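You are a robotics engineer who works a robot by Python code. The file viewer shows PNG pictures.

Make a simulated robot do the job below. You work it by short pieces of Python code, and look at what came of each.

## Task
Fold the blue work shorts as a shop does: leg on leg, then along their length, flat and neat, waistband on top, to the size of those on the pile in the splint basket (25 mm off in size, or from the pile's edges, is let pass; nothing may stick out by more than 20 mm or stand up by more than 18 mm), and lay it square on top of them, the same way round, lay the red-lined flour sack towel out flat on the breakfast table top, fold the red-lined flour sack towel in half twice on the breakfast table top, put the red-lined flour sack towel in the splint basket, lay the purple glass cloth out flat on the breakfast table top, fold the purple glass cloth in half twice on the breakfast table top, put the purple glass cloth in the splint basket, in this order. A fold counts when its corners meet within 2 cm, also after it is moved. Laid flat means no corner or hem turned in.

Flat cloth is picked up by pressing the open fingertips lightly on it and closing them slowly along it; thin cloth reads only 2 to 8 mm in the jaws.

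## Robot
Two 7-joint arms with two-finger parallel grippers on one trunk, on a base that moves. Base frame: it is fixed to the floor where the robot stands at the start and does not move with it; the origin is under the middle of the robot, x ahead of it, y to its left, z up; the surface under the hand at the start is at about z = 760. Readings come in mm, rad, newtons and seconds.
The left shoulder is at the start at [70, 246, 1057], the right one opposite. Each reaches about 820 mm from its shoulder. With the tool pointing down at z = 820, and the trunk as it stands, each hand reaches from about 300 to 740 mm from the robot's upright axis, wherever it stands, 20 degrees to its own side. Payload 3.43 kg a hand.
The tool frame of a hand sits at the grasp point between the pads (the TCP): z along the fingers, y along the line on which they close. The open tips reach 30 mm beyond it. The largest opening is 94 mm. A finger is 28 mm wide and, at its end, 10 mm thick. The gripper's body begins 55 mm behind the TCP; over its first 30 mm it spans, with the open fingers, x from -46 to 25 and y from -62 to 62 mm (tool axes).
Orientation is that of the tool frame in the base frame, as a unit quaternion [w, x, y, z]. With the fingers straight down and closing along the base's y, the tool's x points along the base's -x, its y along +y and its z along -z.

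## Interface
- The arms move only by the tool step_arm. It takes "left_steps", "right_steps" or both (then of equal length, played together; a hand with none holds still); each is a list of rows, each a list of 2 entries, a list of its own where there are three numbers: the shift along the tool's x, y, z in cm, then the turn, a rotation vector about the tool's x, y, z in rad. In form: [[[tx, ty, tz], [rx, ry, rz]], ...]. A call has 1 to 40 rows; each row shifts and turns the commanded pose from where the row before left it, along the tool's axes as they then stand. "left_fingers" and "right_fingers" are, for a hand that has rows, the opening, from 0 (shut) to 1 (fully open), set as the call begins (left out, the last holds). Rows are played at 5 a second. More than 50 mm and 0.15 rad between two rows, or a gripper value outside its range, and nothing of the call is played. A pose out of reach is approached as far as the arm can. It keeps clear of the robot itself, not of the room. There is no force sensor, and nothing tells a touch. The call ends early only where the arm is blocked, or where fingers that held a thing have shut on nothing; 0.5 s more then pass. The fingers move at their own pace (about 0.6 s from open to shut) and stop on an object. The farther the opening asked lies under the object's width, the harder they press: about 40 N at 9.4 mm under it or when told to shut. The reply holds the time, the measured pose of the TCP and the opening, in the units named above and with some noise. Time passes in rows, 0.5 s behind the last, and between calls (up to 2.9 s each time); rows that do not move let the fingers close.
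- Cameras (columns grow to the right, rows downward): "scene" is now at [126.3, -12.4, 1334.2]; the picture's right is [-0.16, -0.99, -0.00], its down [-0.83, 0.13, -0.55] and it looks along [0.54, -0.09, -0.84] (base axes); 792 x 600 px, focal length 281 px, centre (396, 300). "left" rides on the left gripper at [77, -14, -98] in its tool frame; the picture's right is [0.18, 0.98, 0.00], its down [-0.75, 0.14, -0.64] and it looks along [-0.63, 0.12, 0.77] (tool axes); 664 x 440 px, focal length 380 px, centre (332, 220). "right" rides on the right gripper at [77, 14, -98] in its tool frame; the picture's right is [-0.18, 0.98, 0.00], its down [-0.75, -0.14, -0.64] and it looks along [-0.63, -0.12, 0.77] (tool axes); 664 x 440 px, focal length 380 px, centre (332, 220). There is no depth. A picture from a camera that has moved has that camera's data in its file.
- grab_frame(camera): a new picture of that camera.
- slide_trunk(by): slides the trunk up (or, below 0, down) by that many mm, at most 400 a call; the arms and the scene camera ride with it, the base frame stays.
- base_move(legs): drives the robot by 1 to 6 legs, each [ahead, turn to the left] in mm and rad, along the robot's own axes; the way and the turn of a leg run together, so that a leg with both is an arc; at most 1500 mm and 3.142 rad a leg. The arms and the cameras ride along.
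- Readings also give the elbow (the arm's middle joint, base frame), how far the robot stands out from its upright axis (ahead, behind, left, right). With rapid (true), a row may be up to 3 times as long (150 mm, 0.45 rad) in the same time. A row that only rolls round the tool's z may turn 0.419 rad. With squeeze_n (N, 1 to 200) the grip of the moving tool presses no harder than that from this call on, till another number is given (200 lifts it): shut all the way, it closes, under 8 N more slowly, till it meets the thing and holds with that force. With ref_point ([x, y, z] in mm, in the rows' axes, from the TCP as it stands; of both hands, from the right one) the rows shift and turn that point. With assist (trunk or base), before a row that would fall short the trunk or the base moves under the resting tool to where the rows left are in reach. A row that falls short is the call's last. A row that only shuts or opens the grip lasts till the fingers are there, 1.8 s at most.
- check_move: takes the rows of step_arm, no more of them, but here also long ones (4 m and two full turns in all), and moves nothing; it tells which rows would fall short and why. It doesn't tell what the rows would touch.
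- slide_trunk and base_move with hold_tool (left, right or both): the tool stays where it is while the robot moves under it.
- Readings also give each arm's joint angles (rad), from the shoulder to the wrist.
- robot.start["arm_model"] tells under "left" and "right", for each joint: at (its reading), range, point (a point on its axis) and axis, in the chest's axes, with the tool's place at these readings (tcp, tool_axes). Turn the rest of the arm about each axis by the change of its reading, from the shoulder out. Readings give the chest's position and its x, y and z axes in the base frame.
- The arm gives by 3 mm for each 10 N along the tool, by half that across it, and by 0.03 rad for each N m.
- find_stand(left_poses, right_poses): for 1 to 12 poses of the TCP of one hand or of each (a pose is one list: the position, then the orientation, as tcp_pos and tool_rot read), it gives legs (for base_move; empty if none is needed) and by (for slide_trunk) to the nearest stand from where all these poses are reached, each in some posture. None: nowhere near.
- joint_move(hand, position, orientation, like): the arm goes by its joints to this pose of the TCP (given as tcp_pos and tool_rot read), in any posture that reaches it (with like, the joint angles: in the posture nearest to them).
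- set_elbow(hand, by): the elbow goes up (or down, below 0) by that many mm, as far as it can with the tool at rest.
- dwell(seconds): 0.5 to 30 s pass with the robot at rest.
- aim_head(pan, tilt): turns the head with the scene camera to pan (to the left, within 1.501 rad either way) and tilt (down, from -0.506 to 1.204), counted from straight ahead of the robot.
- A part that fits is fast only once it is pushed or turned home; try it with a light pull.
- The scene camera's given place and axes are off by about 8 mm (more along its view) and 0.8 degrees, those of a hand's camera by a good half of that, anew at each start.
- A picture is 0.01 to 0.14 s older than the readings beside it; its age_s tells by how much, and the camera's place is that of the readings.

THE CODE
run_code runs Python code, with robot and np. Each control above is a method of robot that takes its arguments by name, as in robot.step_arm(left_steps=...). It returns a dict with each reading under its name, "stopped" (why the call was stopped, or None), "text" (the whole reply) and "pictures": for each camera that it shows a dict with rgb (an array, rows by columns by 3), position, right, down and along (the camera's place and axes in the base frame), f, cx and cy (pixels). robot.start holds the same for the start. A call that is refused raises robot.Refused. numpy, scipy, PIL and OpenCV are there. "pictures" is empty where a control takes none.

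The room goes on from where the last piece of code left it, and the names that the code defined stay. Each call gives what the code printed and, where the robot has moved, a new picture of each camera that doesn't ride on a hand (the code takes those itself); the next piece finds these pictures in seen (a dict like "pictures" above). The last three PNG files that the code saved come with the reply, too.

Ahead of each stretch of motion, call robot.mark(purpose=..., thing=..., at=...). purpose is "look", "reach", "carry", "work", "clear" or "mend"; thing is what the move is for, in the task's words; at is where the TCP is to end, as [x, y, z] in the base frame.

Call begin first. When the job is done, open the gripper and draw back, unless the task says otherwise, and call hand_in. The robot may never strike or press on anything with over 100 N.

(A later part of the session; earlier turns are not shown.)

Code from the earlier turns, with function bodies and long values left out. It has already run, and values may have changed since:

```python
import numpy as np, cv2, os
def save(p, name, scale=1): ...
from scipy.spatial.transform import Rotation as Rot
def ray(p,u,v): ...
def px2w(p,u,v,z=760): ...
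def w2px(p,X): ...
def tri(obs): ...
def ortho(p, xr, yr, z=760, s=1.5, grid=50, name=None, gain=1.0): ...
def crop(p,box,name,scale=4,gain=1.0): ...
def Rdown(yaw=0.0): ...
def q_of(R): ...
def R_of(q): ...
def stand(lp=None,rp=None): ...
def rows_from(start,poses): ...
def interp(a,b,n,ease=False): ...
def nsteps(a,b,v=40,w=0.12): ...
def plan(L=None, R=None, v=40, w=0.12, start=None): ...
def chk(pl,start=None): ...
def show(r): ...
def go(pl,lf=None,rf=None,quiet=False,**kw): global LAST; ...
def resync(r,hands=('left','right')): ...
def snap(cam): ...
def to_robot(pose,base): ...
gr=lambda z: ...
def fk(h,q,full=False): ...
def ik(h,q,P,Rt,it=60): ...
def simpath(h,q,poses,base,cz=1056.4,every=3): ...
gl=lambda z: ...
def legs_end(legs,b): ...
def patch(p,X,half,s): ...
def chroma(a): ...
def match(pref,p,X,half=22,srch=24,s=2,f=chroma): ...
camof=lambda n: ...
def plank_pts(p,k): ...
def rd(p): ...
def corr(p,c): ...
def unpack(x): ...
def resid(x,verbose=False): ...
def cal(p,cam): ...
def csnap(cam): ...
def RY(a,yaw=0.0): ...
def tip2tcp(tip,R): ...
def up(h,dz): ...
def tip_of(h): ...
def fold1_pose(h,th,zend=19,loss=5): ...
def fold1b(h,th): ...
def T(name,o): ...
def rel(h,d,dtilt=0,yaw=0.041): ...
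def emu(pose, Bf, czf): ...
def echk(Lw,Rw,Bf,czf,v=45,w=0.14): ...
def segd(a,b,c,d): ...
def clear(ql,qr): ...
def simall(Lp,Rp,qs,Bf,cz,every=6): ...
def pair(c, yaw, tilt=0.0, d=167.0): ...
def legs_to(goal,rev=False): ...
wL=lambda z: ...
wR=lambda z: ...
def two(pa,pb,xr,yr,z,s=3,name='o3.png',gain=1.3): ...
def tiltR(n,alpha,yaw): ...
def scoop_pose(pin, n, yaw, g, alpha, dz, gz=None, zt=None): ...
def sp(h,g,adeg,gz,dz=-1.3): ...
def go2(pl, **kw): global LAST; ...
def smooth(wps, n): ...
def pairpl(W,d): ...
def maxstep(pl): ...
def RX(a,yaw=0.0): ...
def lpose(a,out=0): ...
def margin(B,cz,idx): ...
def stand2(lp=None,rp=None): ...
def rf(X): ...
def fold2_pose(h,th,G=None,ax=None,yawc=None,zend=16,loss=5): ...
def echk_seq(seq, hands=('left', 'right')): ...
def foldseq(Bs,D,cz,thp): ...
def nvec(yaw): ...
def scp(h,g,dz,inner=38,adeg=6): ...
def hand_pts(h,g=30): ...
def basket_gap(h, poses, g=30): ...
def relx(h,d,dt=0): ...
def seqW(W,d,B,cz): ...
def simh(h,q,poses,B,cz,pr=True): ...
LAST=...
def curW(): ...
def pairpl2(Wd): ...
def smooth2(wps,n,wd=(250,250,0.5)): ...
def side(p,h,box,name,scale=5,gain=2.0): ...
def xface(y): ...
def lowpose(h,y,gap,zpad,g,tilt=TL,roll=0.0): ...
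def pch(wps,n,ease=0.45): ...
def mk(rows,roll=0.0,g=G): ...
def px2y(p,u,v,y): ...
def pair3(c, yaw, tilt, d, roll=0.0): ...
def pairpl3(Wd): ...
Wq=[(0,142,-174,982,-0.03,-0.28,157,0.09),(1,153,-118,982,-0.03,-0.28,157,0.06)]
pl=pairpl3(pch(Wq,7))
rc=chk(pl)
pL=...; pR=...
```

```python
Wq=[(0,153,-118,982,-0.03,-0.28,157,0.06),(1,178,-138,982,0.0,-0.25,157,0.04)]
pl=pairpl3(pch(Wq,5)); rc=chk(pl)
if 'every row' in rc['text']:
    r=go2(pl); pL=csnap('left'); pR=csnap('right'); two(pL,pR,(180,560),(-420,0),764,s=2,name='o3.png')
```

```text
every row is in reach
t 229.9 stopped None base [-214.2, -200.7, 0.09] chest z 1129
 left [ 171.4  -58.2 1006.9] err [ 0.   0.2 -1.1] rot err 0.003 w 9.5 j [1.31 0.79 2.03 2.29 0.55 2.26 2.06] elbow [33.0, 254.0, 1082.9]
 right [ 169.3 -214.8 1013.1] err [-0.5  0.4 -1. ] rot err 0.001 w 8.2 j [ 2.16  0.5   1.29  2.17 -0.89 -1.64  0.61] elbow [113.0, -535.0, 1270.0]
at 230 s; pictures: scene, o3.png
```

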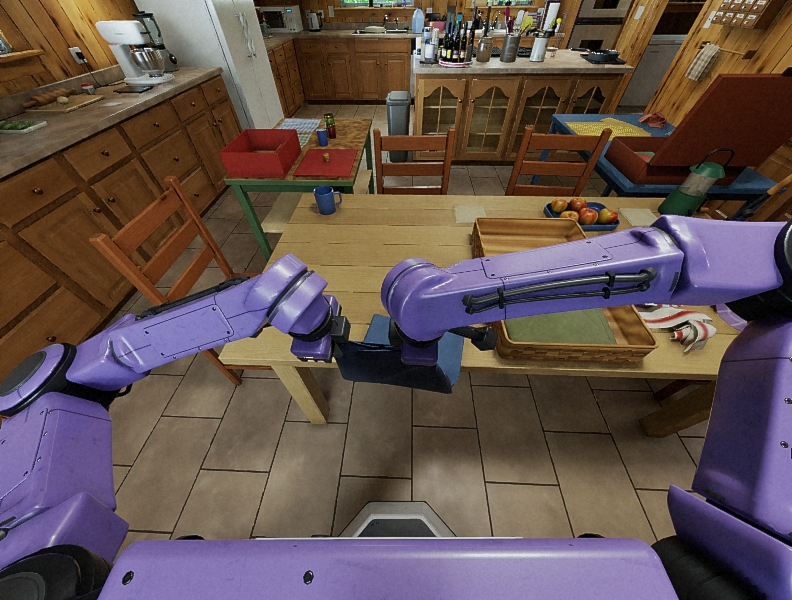

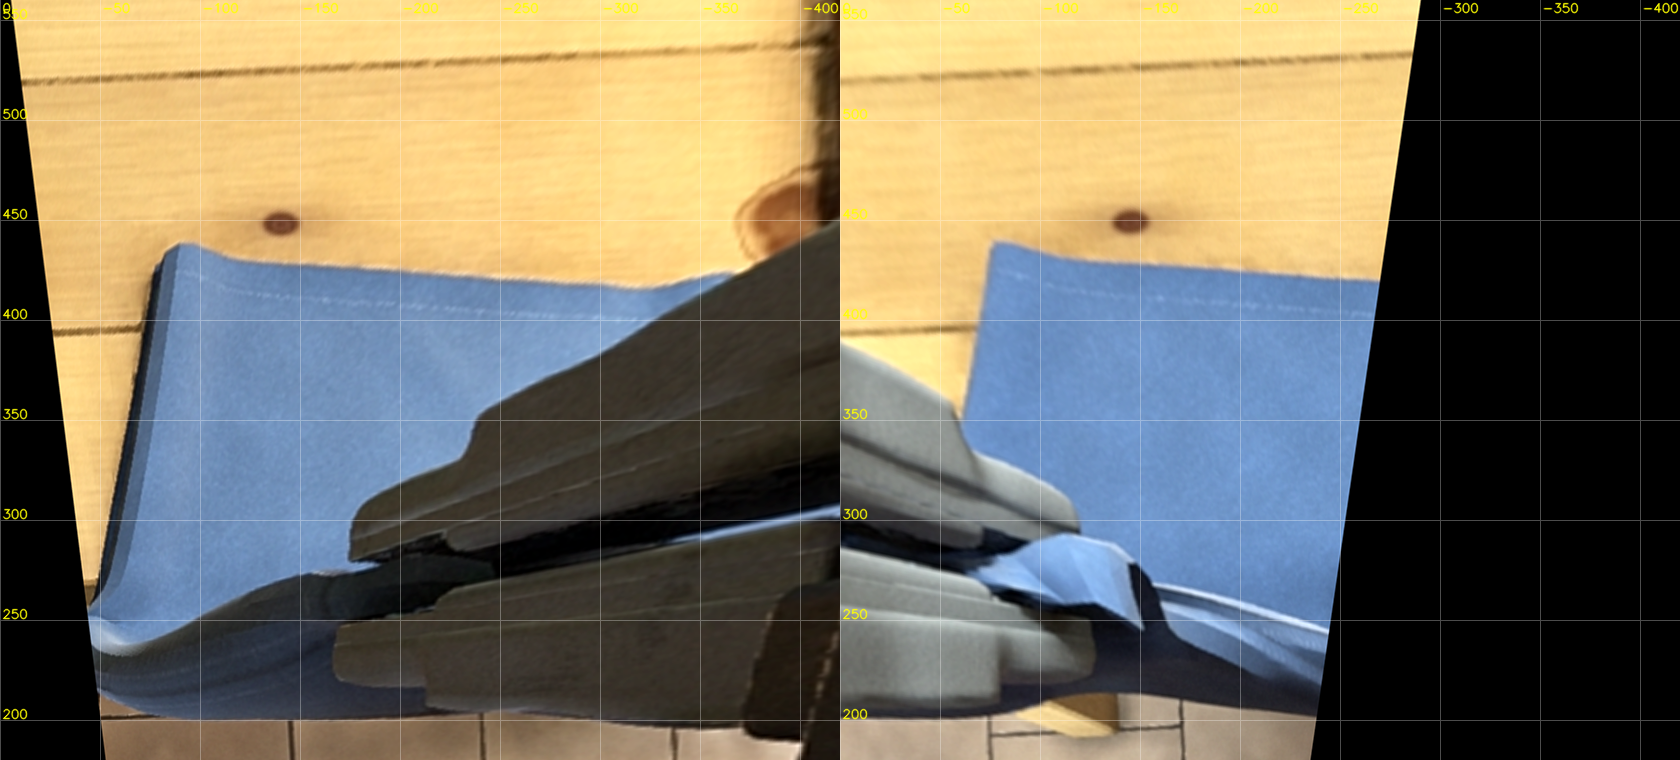

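```python
Wq=[(0,178,-138,982,0.0,-0.25,157,0.04),(1,192,-131,927,0.0,0.0,157,0.0)]
pl=pairpl3(pch(Wq,6)); rc=chk(pl)
B=LAST['robot x, y, heading']; cz=LAST['chest position'][2]
B2=tuple(legs_end([[180,-0.06]],B)); print(B2)
W2=[(372,-142,927,-0.05,0.0),(415,-140,880,-0.04,0.3),(444,-139,825,-0.025,0.5),(452,-139,780,-0.016,0.6),(478,-140,818,-0.016,0.6),(485,-140,870,-0.016,0.35)]
a,b=pair((192,-131,927),0,0,d=157)
print(echk_seq([({'left':a,'right':b},B,cz)]+seqW(W2,157,B2,cz)))
if 'every row' in rc['text']:
    robot.mark(purpose='work',thing='blue work shorts (fold along their length)',at=[469,-139,805])
    r=go2(pl)
    r=robot.base_move(legs=[[180,-0.06]]); LAST=r; resync(r); show(r); print(curW())
    pL=csnap('left'); pR=csnap('right'); save(pL,'a.png',1.3); save(pR,'b.png',1.3); two(pL,pR,(180,560),(-420,0),764,s=2,name='o3.png')
```

```text
every row is in reach
(np.float64(-34.551), np.float64(-189.908), np.float64(0.03))
every row is in reach
t 231.8 stopped None base [-214.2, -200.7, 0.09] chest z 1129
 left [192.  -52.2 955.8] err [ 0.   0.3 -1.2] rot err 0.003 w 9.5 j [1.28 0.72 1.92 2.06 0.62 2.28 1.94] elbow [44.0, 239.0, 1071.0]
 right [ 191.4 -209.1  956.9] err [-0.6  0.4 -0.1] rot err 0.003 w 8.2 j [ 1.94  0.5   1.26  1.99 -0.84 -1.59  0.39] elbow [138.0, -533.0, 1219.0]
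t 234.1 stopped None base [-33.2, -191.6, 0.032] chest z 1129
 left [384.5 -64.6 955.3] err [0. 0. 0.] rot err 0.000 w 9.5 j [1.28 0.72 1.92 2.06 0.62 2.28 1.94] elbow [252.0, 235.0, 1071.0]
 right [ 374.6 -221.2  956.2] err [0. 0. 0.] rot err 0.000 w 8.2 j [ 1.94  0.5   1.26  1.99 -0.85 -1.59  0.4 ] elbow [301.0, -542.0, 1219.0]
(array([ 379.55246215, -142.81514592,  925.7501201 ]), np.float64(156.91520002855046), np.float64(-8.207197693966403e-05))
at 234 s; pictures: scene, a.png, b.png, o3.png
```

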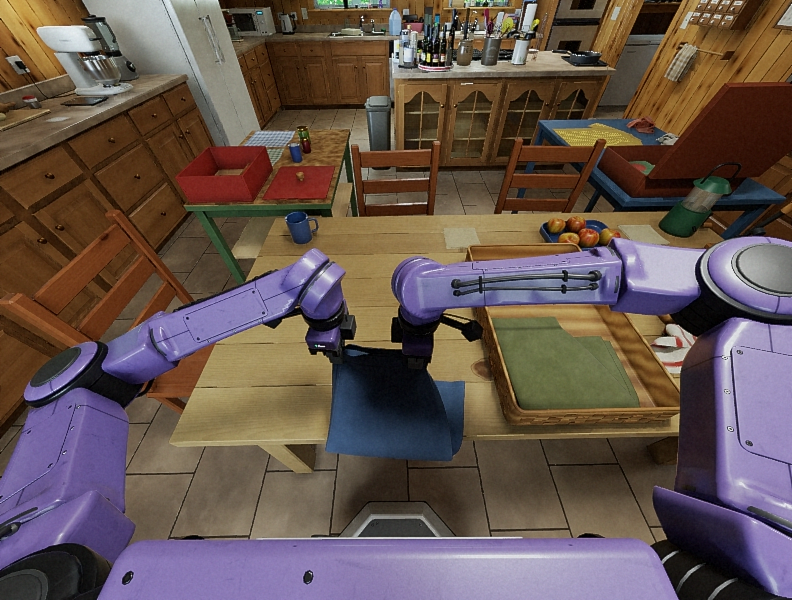

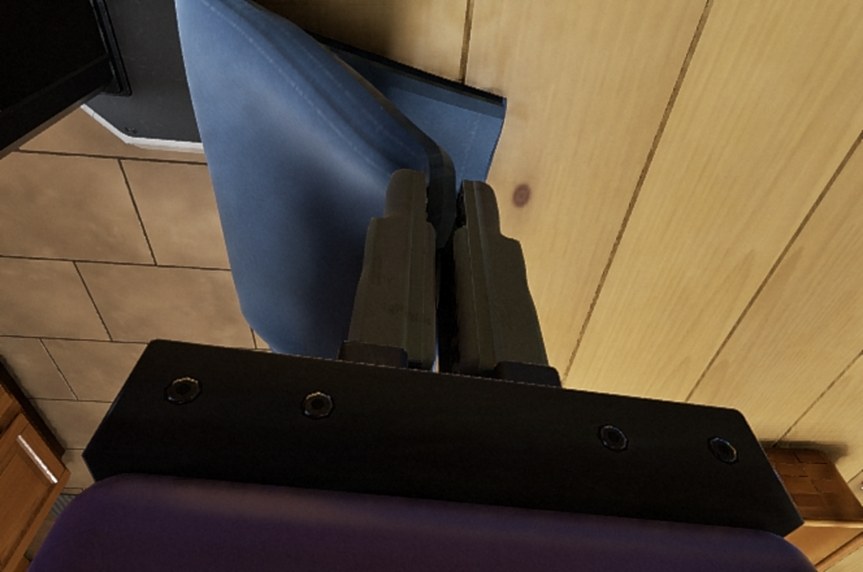

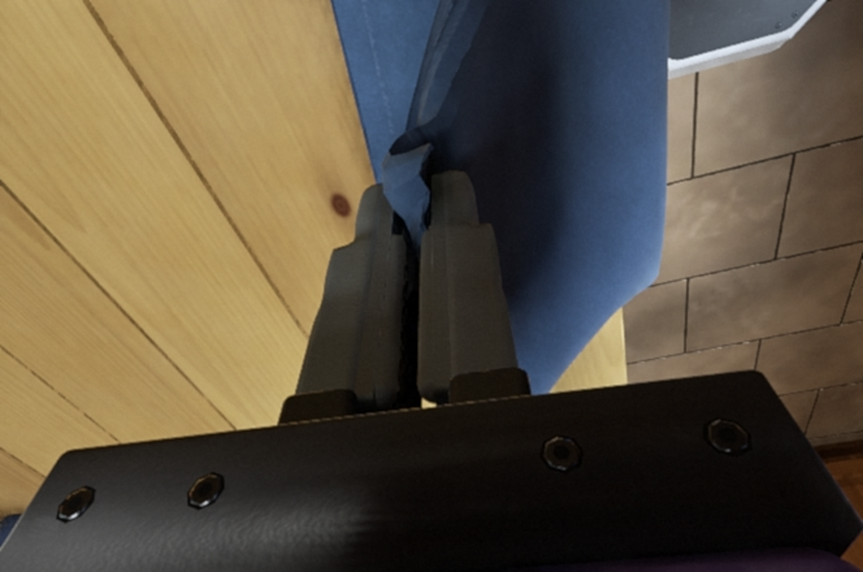

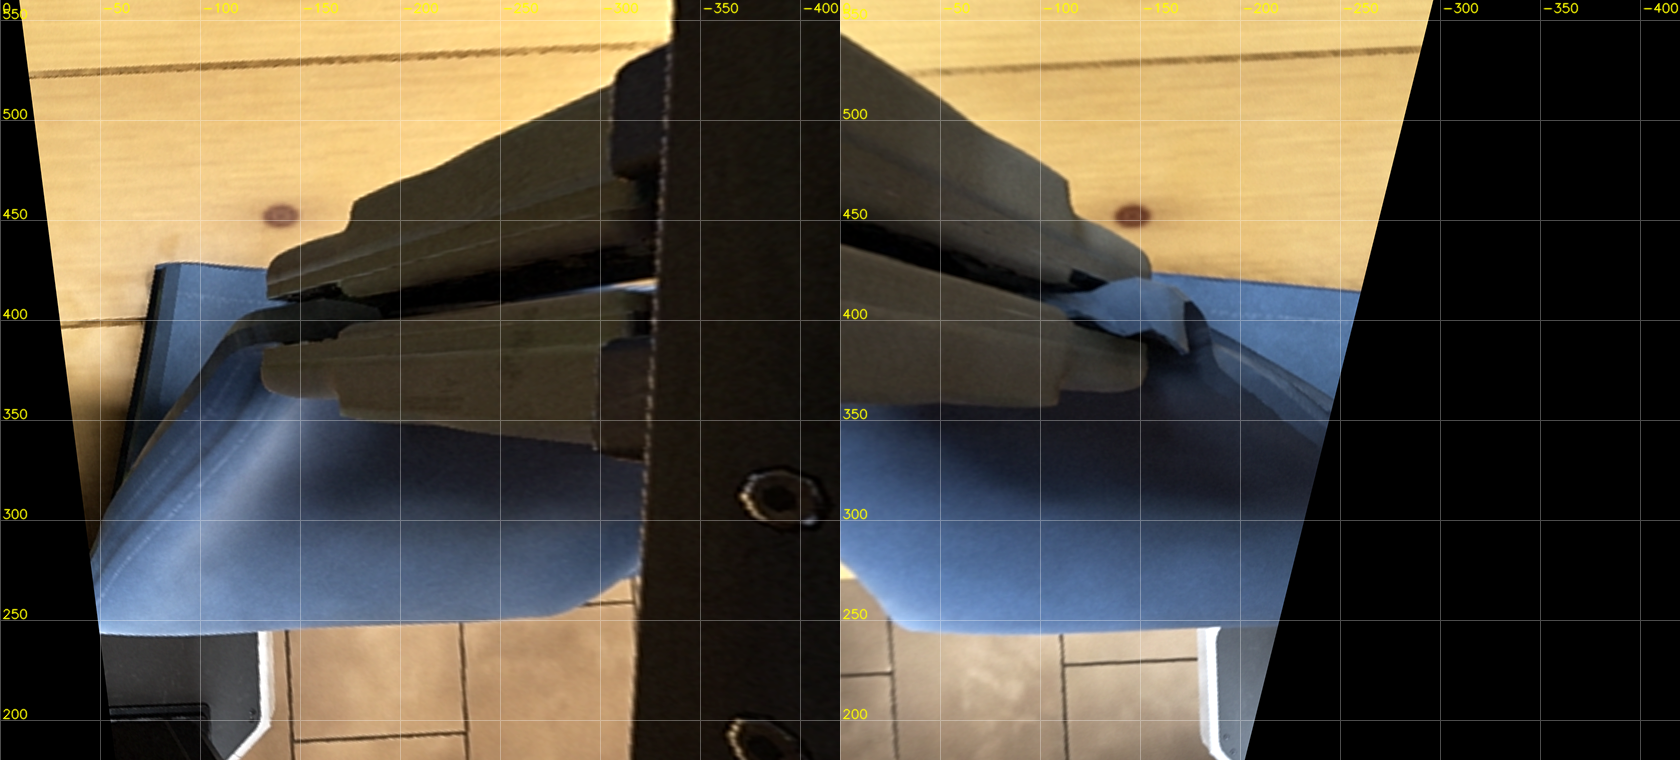

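```python
c0,d0,t0=curW()
W2=[(*c0,-0.063,0.0,157),(414,-141,878,-0.045,0.3,157),(440,-140,826,-0.03,0.52,157),(449,-140,782,-0.022,0.65,157)]
pl=pairpl2(smooth2(W2,15,wd=(250,80,0.5))); print(maxstep(pl)); rc=chk(pl); print(basket_gap('right',pl['right'],10))
if 'every row' in rc['text']:
    r=go2(pl)
    ps=csnap('scene'); ortho(ps,(180,600),(-440,20),z=768,s=2.2,grid=50,name='c.png',gain=1.5)
    pL=csnap('left'); pR=csnap('right'); save(pL,'a.png',1.3); save(pR,'b.png',1.3)
```

```text
{'left': (np.float64(14.9), np.float64(0.057)), 'right': (np.float64(15.2), np.float64(0.057))}
every row is in reach
(np.float64(108.1), np.float64(774.1))
t 237.8 stopped None base [-33.1, -191.6, 0.032] chest z 1129
 left [468.1 -62.2 806.4] err [-0.8 -0.3  0.5] rot err 0.003 w 9.2 j [1.26 0.23 1.58 0.87 0.84 2.39 1.29] elbow [304.0, 102.0, 1042.0]
 right [ 464.  -218.4  806.9] err [-1.4  0.5  1. ] rot err 0.004 w 8.5 j [ 1.43  0.05  1.18  0.79 -0.25 -2.06 -0.15] elbow [331.0, -414.0, 1077.0]
at 238 s; pictures: scene, c.png, a.png, b.png
```

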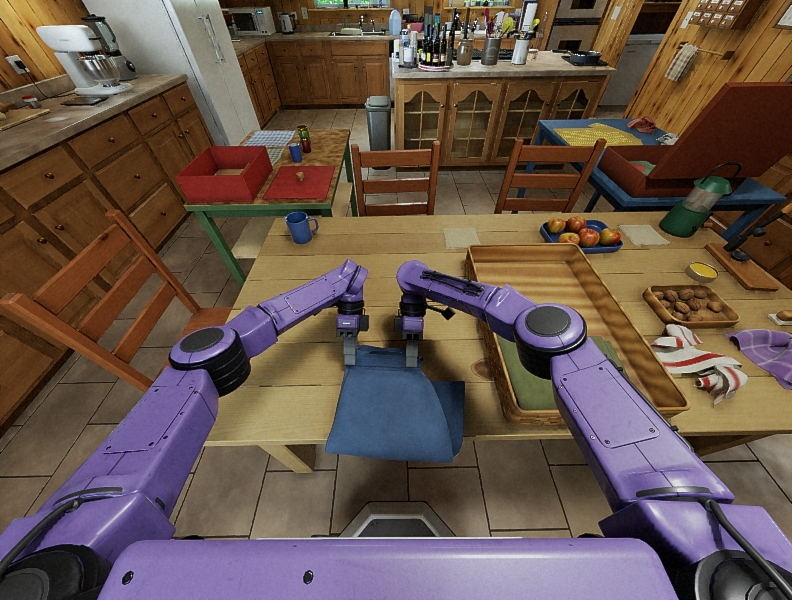

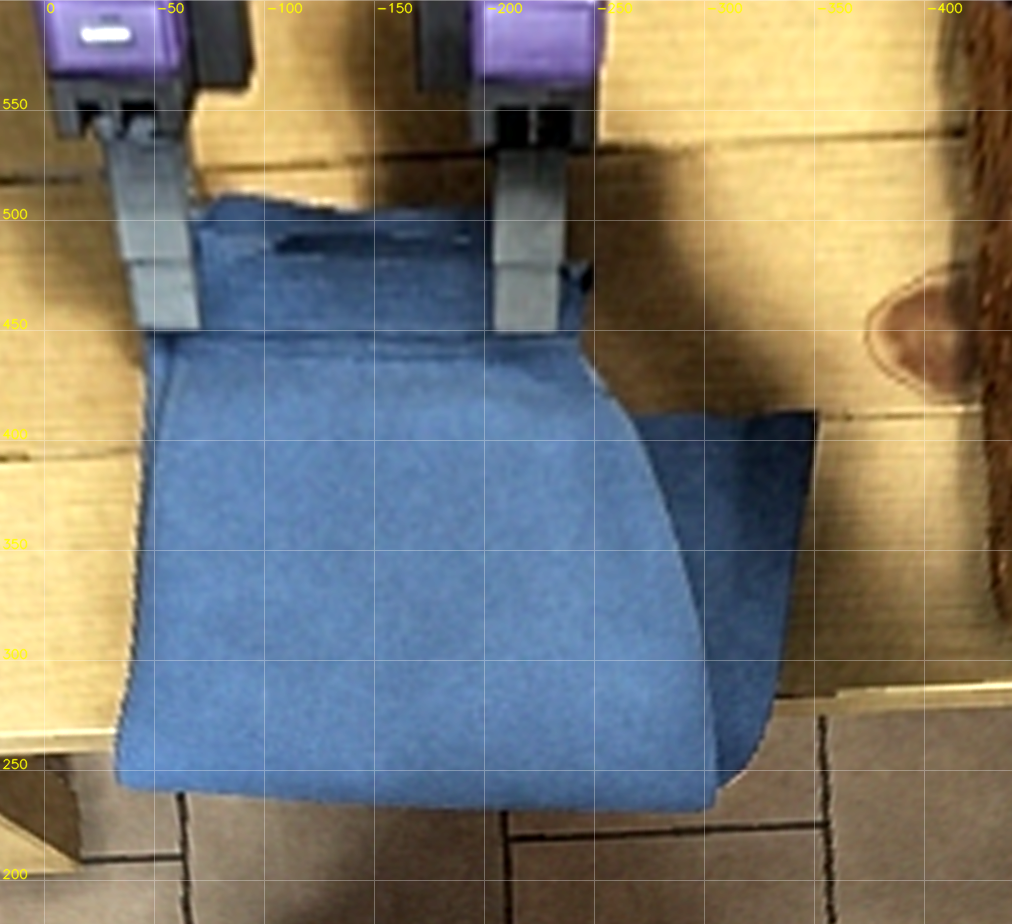

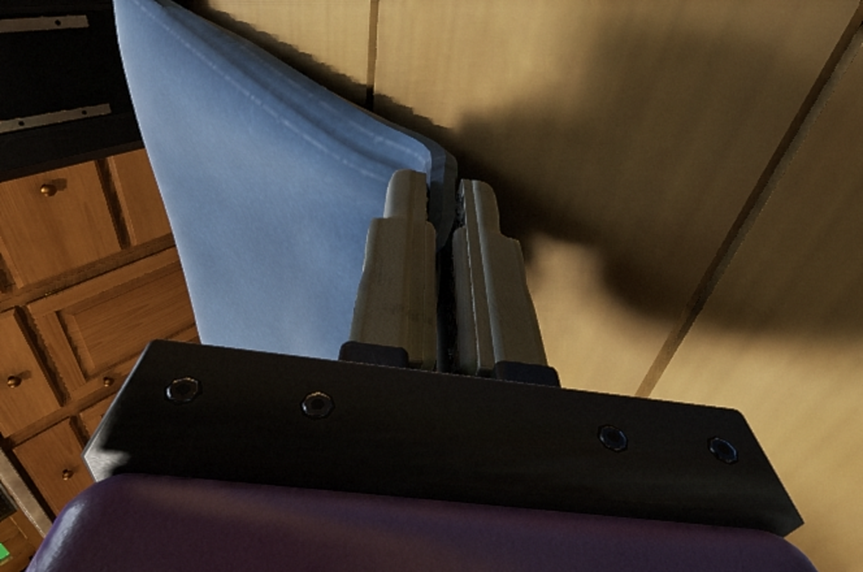

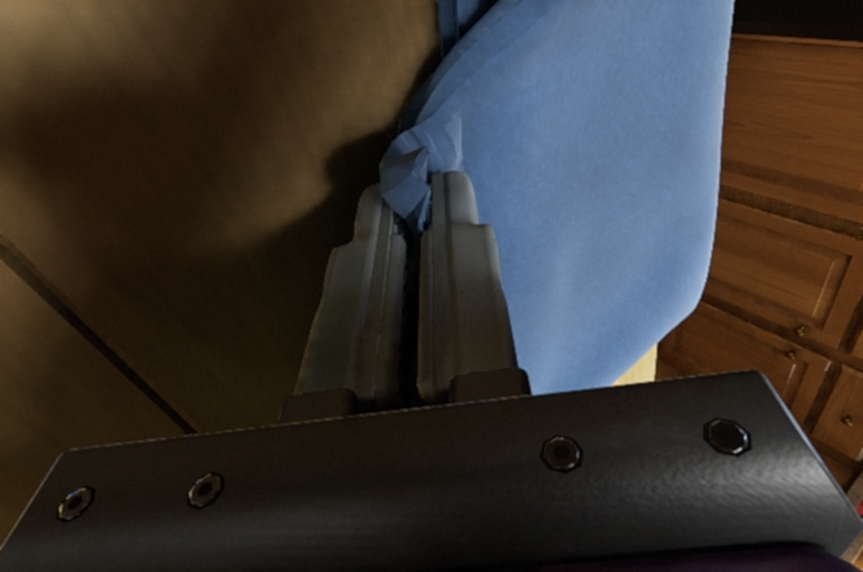

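```python
robot.mark(purpose='clear',thing='blue work shorts',at=[500,-140,870])
Wr=[(0,449,-140,782,-0.022,0.65,157),(2.2,449,-140,782,-0.022,0.65,157),(5,474,-140,800,-0.022,0.68,157),(8,500,-140,828,-0.022,0.6,160),(12,492,-140,868,-0.022,0.25,175)]
pl=pairpl2(pch(Wr,12,0)); print(maxstep(pl)); rc=chk(pl)
if 'every row' in rc['text']:
    r=go2(pl,lf=26/94,rf=26/94,squeeze_n=200)
    ps=csnap('scene'); ortho(ps,(180,600),(-440,20),z=768,s=2.2,grid=50,name='c.png',gain=1.5)
    pL=csnap('left'); pR=csnap('right'); save(pL,'a.png',1.3); save(pR,'b.png',1.3)
```

```text
{'left': (np.float64(14.2), np.float64(0.116)), 'right': (np.float64(14.2), np.float64(0.116))}
every row is in reach
t 247.0 stopped None base [-33.2, -191.6, 0.032] chest z 1130
 left [500.  -52.9 897.5] err [-1.3 -0.2  0.4] rot err 0.003 w 26.2 j [1.36 0.46 1.74 1.32 0.76 2.21 1.59] elbow [294.0, 167.0, 1079.0]
 right [ 496.6 -227.5  898. ] err [-0.9  0.1  0.9] rot err 0.003 w 26.5 j [ 1.18  0.25  2.02  1.25 -0.89 -2.45  0.35] elbow [317.0, -472.0, 1033.0]
at 247 s; pictures: scene, c.png, a.png, b.png
```

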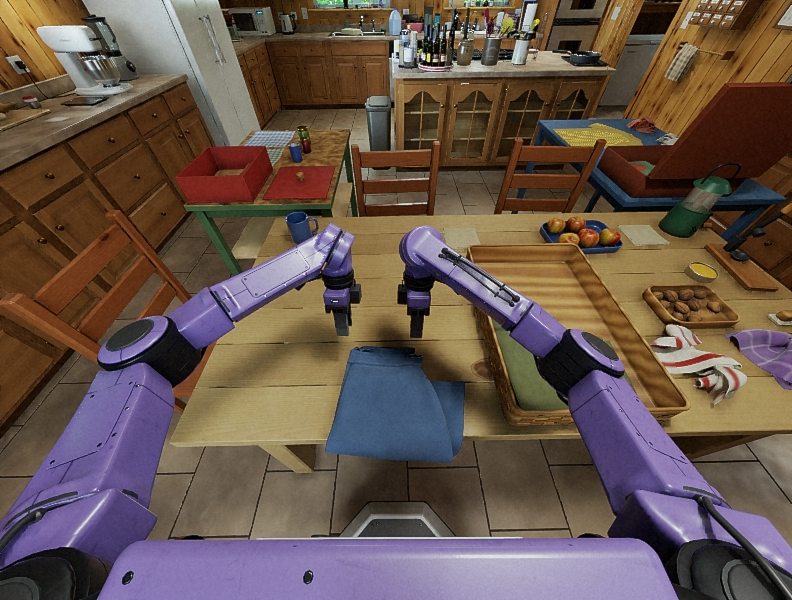

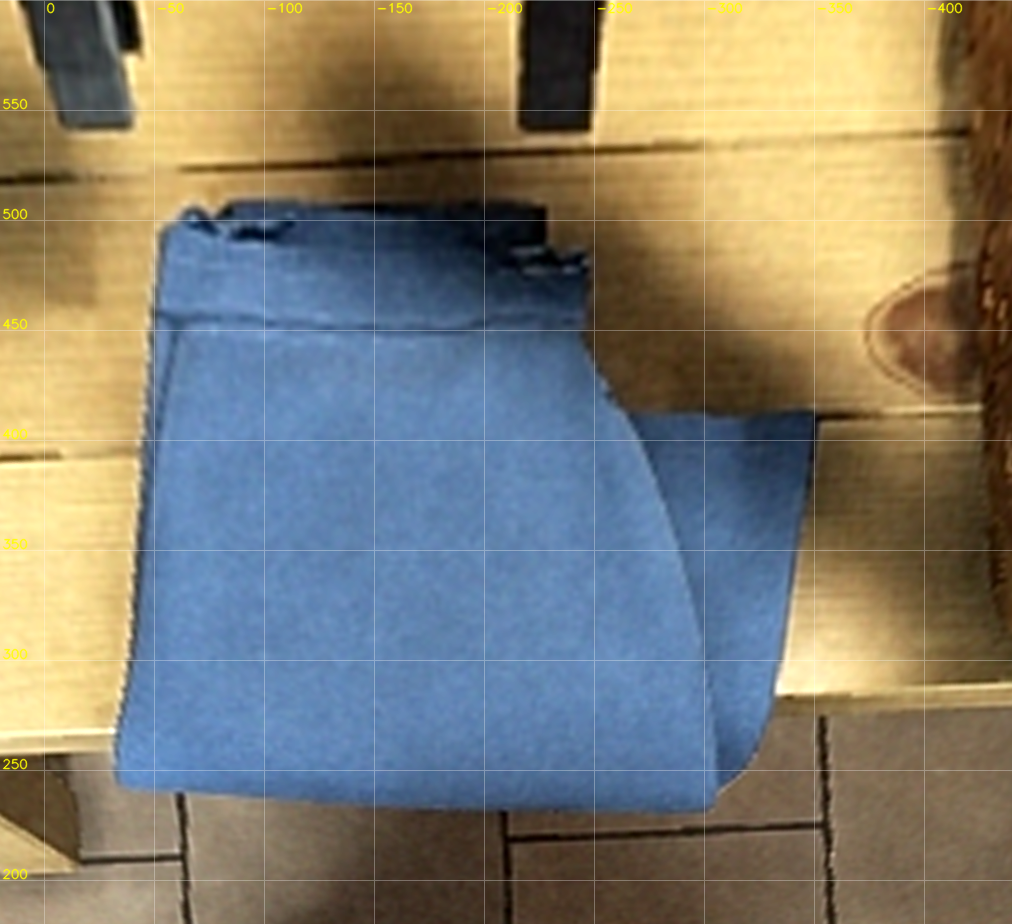

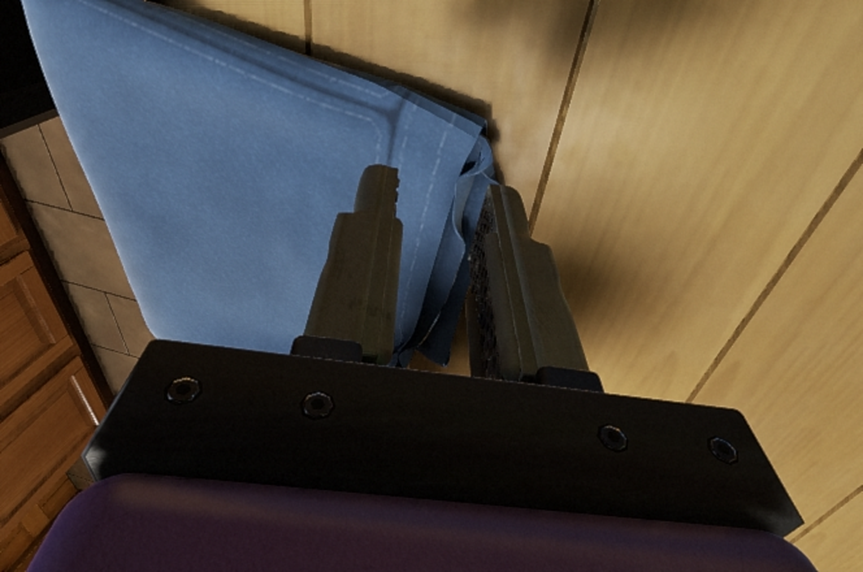

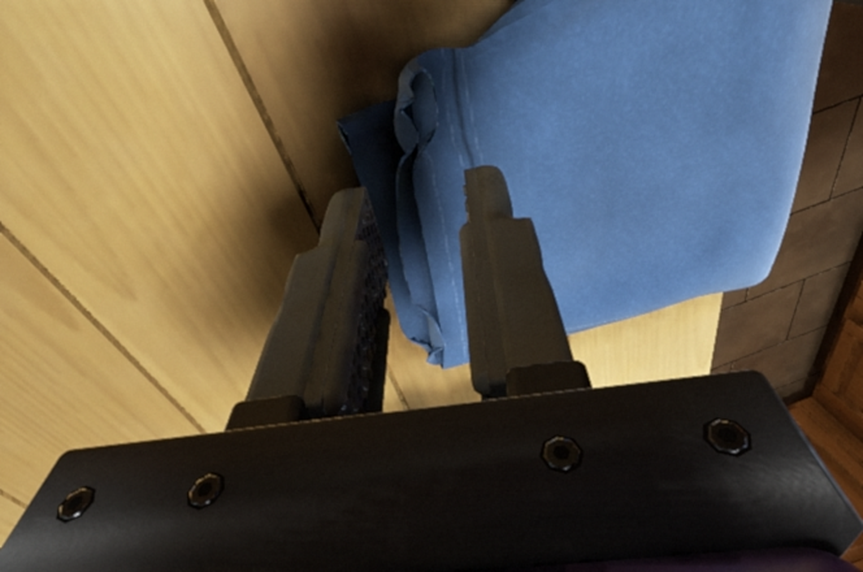

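```python
crop(pR,(240,20,400,180),'a.png',6,1.8)
crop(pL,(280,50,400,300),'b.png',4,1.8)
crop(ps,(340,335,440,385),'c.png',11,1.8)
print(np.round(pR['position']),np.round(pL['position']),np.round(ps['position']))
```

```text
[ 502. -304.  992.] [ 511.   29. 1001.] [  96. -196. 1433.]
at 247 s; pictures: a.png, b.png, c.png
```

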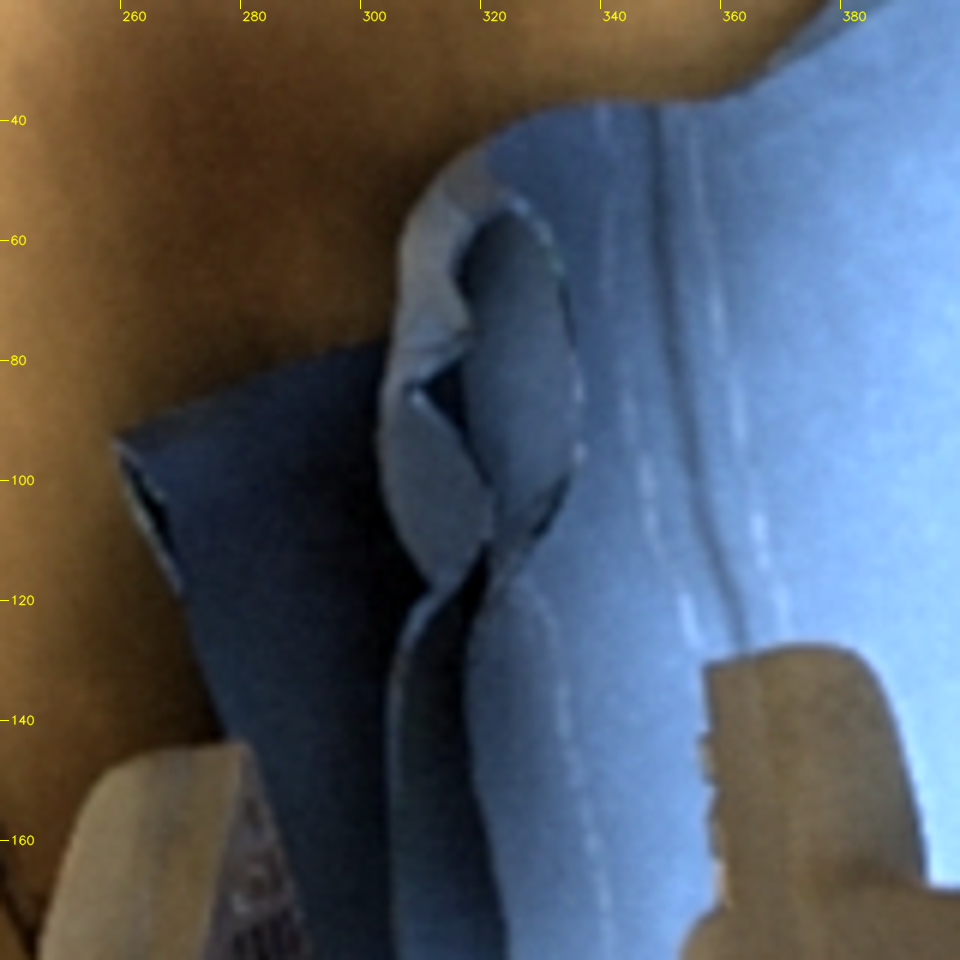

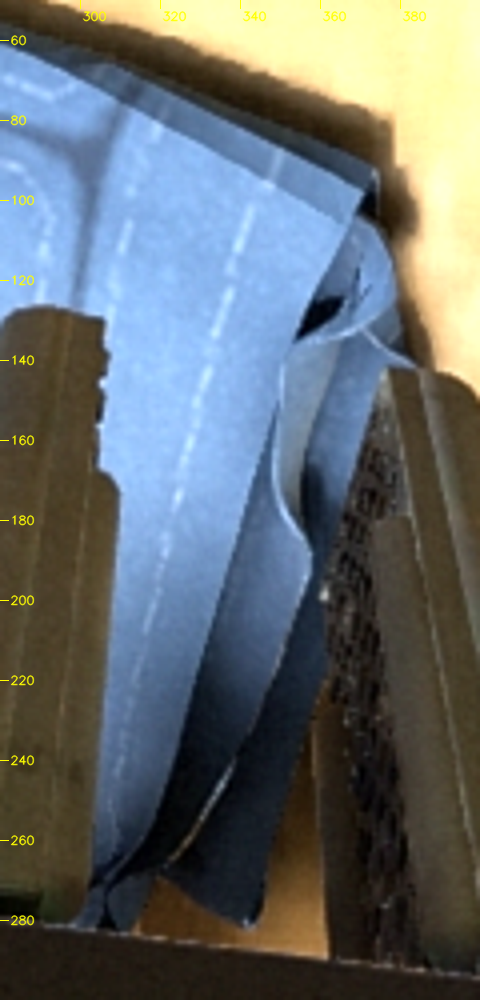

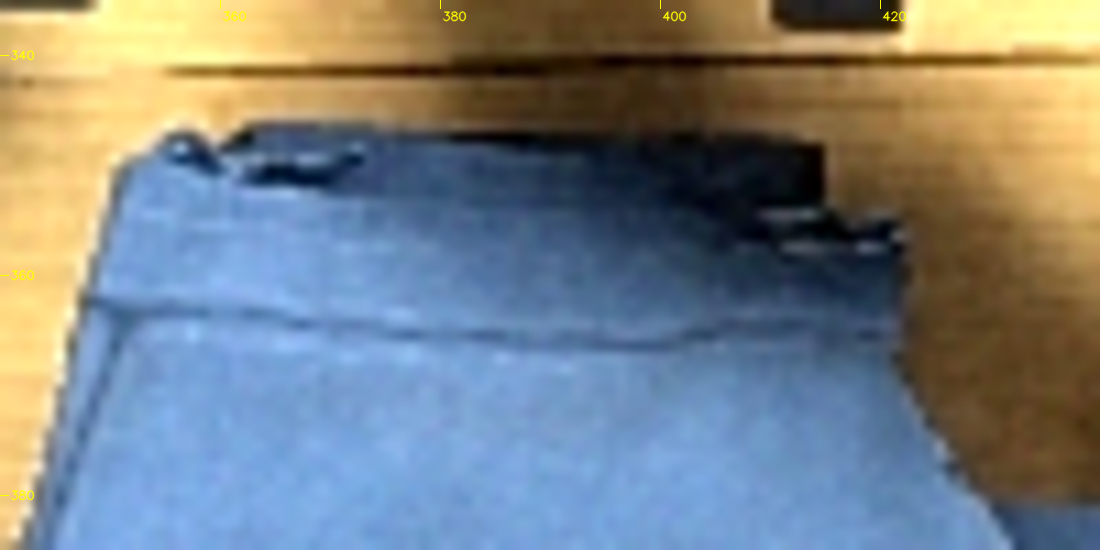

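```python
T('outer end',[(pR,323,53),(ps,421.7,356.2)])
T('front edge',[(pR,336.5,92),(ps,415,357.4)])
T('back edge peak',[(pR,309,85),(ps,414.5,354.3)])
T('inner crossing',[(pR,321,112),(ps,409,355.7),(pL,306,272)])
T('under corner',[(pR,259,93),(ps,414.7,348.3),(pL,343,281)])
T('seam at side',[(pR,349,38),(ps,421.3,365.5)])
T('centre corner',[(pL,371,99),(ps,351,350),(pR,340.5,283)])
T('centre seam cross',[(pL,303,92),(ps,351,363)])
T('back wave',[(pL,352,137),(ps,360,351)])
```

```text
outer end [ 468.3 -245.1  790.4] [0.6 0.6]
front edge [ 464.8 -225.9  791.6] [1.5 1.5]
back edge peak [ 478.5 -227.6  780.8] [1.3 1.3]
inner crossing [ 474.  -212.2  782.8] [1.2 0.5 0.9]
under corner [ 505.7 -227.8  767. ] [0.3 0.4 0.7]
seam at side [ 449.8 -244.5  775.1] [0.5 0.5]
centre corner [492.1 -56.2 774. ] [1.  1.3 0.5]
centre seam cross [450.6 -61.6 778.4] [0.4 0.4]
back wave [486.3 -81.2 780.1] [0.6 0.6]
at 247 s; pictures: none, as the robot has not moved
```

```python
def tp(h,x,y,z,tilt=0.0,yaw=-0.03):
    return tip2tcp((x,y,z),RY(tilt,yaw)*Rdown(yaw+(1.5 if h=='left' else 0.5)*np.pi))
def path(h,wps,n,ease=0.3):
    return [tp(h,*w) for w in pch(wps,n,ease)]
tl=tip_of('left'); tr=tip_of('right'); print(tl,tr)
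Lw=[(0,*tl,0.25),(5,462,-68,800,0.08),(8,456,-70,772,0.0),(9.5,456,-70,768,0.0),(20,456,-70,768,0.0)]
Rw=[(0,*tr,0.25),(4,442,-229,825,0.22),(7,428,-229,788,0.2),(9,430,-229,773,0.2),(12,452,-230,770,0.2),(16,480,-231,769,0.15),(18,481,-231,765,0.1),(20,481,-231,764.5,0.1)]
pl={'left':path('left',Lw,22,0),'right':path('right',Rw,22,0)}; print(maxstep(pl)); rc=chk(pl)
if 'every row' in rc['text']:
    robot.mark(purpose='work',thing='blue work shorts (stroke the waistband flat)',at=[484,-231,795])
    r=go2(pl,lf=0.0,rf=0.0,squeeze_n=20)
    pR=csnap('right'); crop(pR,(200,40,460,260),'a.png',4,1.8)
```

```text
[493.92484472 -52.52117415 868.        ] [ 490.07515528 -227.47882585  868.        ]
{'left': (np.float64(17.2), np.float64(0.035)), 'right': (np.float64(16.9), np.float64(0.029))}
every row is in reach
t 251.6 stopped None base [-33.2, -191.6, 0.032] chest z 1130
 left [454.1 -70.  799.3] err [-1.9  0.   1.3] rot err 0.003 w 0.0 j [1.07 0.58 1.78 1.66 0.56 1.87 1.96] elbow [255.0, 199.0, 1012.0]
 right [ 482.5 -231.1  796.6] err [-1.5 -0.   2.2] rot err 0.007 w 0.0 j [ 0.96  0.31  2.01  1.38 -1.38 -2.11  0.13] elbow [287.0, -490.0, 976.0]
at 252 s; pictures: scene, a.png
```

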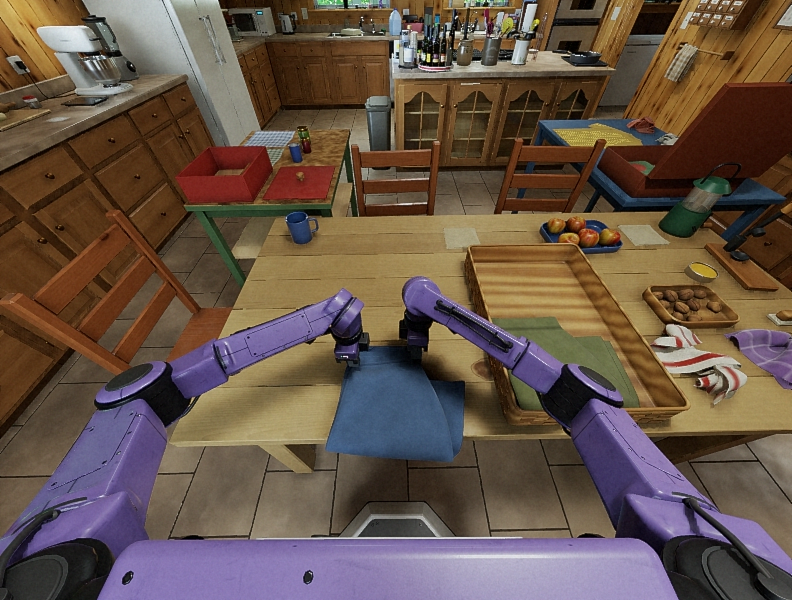

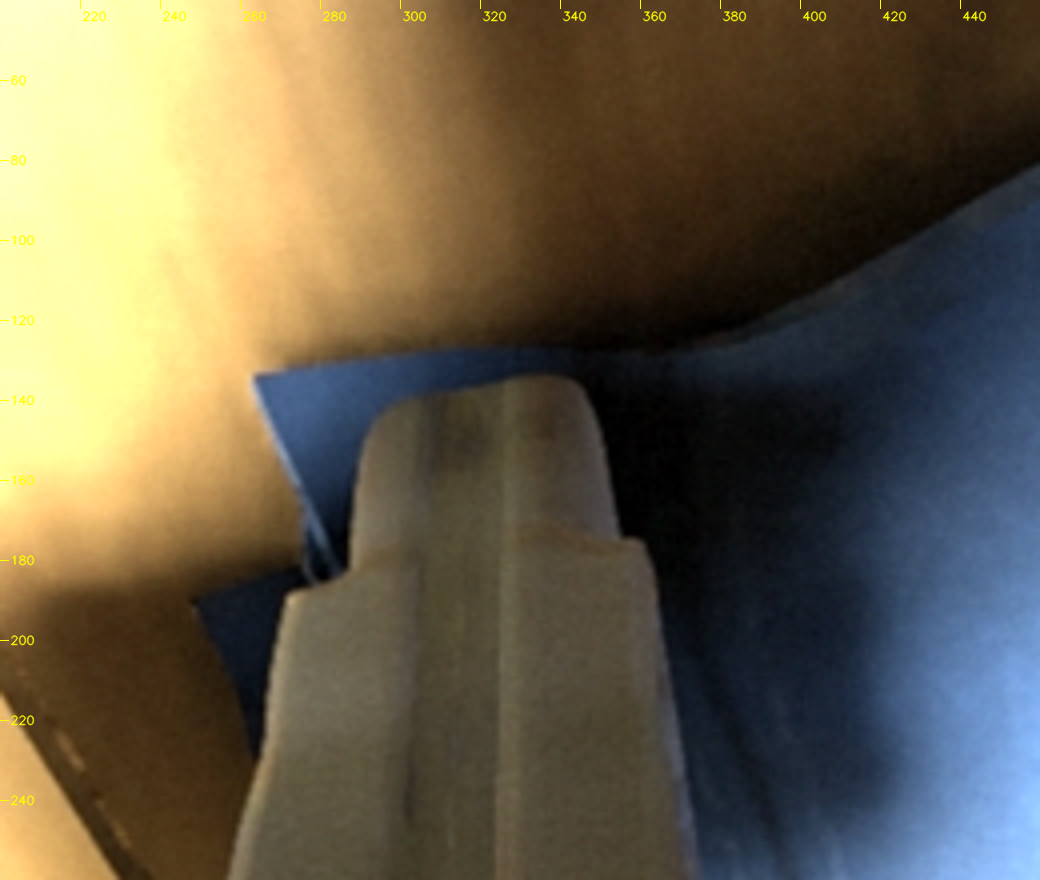

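```python
Rw=[(0,481,-231,764.5,0.1),(3,488,-233,764.5,0.1),(10,488,-233,764.3,0.1),(12,490,-233,780,0.1),(17,484,-232,850,0.1)]
Lw=[(0,456,-70,768,0),(10,456,-70,767.5,0),(12,456,-70,780,0),(17,450,-66,850,0.0)]
pl={'left':path('left',Lw,17,0),'right':path('right',Rw,17,0)}
r=go2(pl)
ps=csnap('scene'); pL=csnap('left'); pR=csnap('right')
crop(pR,(220,20,420,220),'a.png',5,1.8); save(pL,'b.png',1.4); crop(ps,(320,330,480,470),'c.png',7,1.6)
```

```text
t 255.6 stopped None base [-33.2, -191.6, 0.032] chest z 1129
 left [449.  -66.2 880.9] err [-1.  -0.2  0.9] rot err 0.003 w 0.0 j [1.22 0.63 1.81 1.78 0.62 2.04 1.93] elbow [263.0, 212.0, 1050.0]
 right [ 486.1 -232.2  880.5] err [-0.9 -0.1  0.6] rot err 0.004 w 0.0 j [ 1.12  0.35  2.    1.46 -1.1  -2.29  0.32] elbow [307.0, -499.0, 1017.0]
at 256 s; pictures: scene, a.png, b.png, c.png
```

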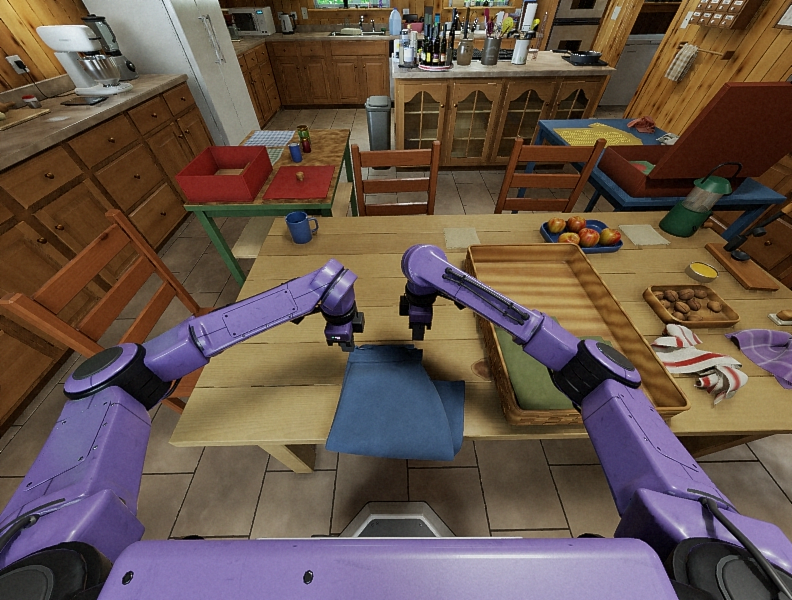

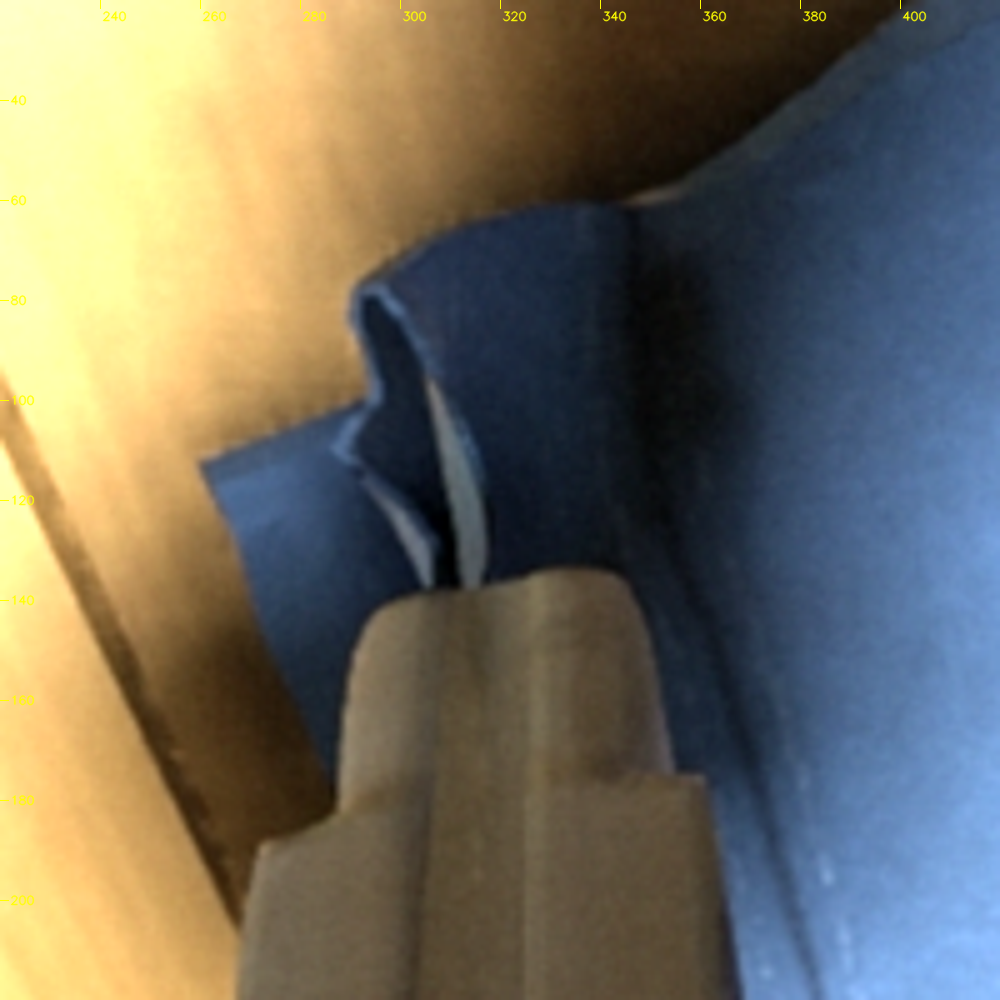

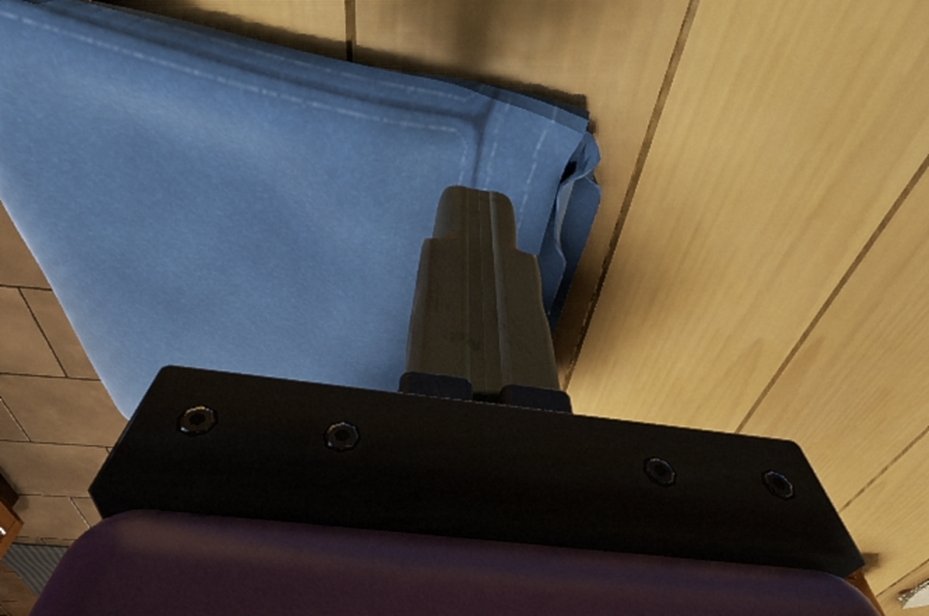

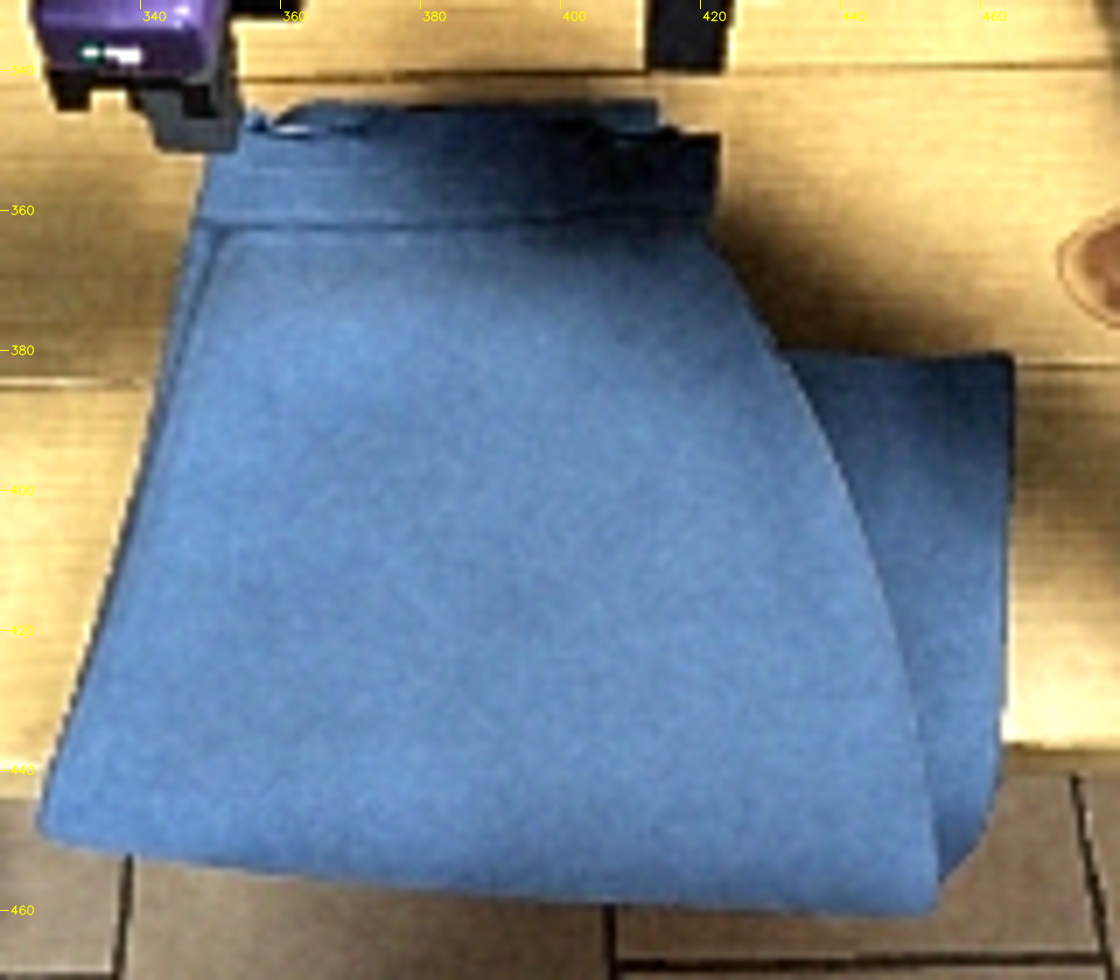

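```python
T('outer end',[(pR,293,78),(ps,422.4,349.4)])
T('front edge',[(pR,316,125),(ps,410,350.3)])
T('under corner',[(pR,260,113),(ps,413.8,344.5)])
T('seam at side',[(pR,345,61),(ps,421.5,361)])
T('centre corner',[(pL,416,91),(ps,350.5,350)])
T('centre seam cross',[(pL,344,85),(ps,351,363)])
ortho(ps,(180,600),(-440,20),z=768,s=2.2,grid=50,name='c.png',gain=1.5)
```

```text
outer end [ 490.7 -247.4  786.1] [0.1 0.1]
front edge [ 487.6 -216.5  781.6] [2.7 2.7]
under corner [ 516.1 -226.4  767.4] [1.3 1.3]
seam at side [ 463.5 -245.   773.1] [0. 0.]
centre corner [491.4 -55.2 776.2] [1.7 1.7]
centre seam cross [453.3 -60.5 771.9] [0.1 0.1]
at 256 s; pictures: c.png
```

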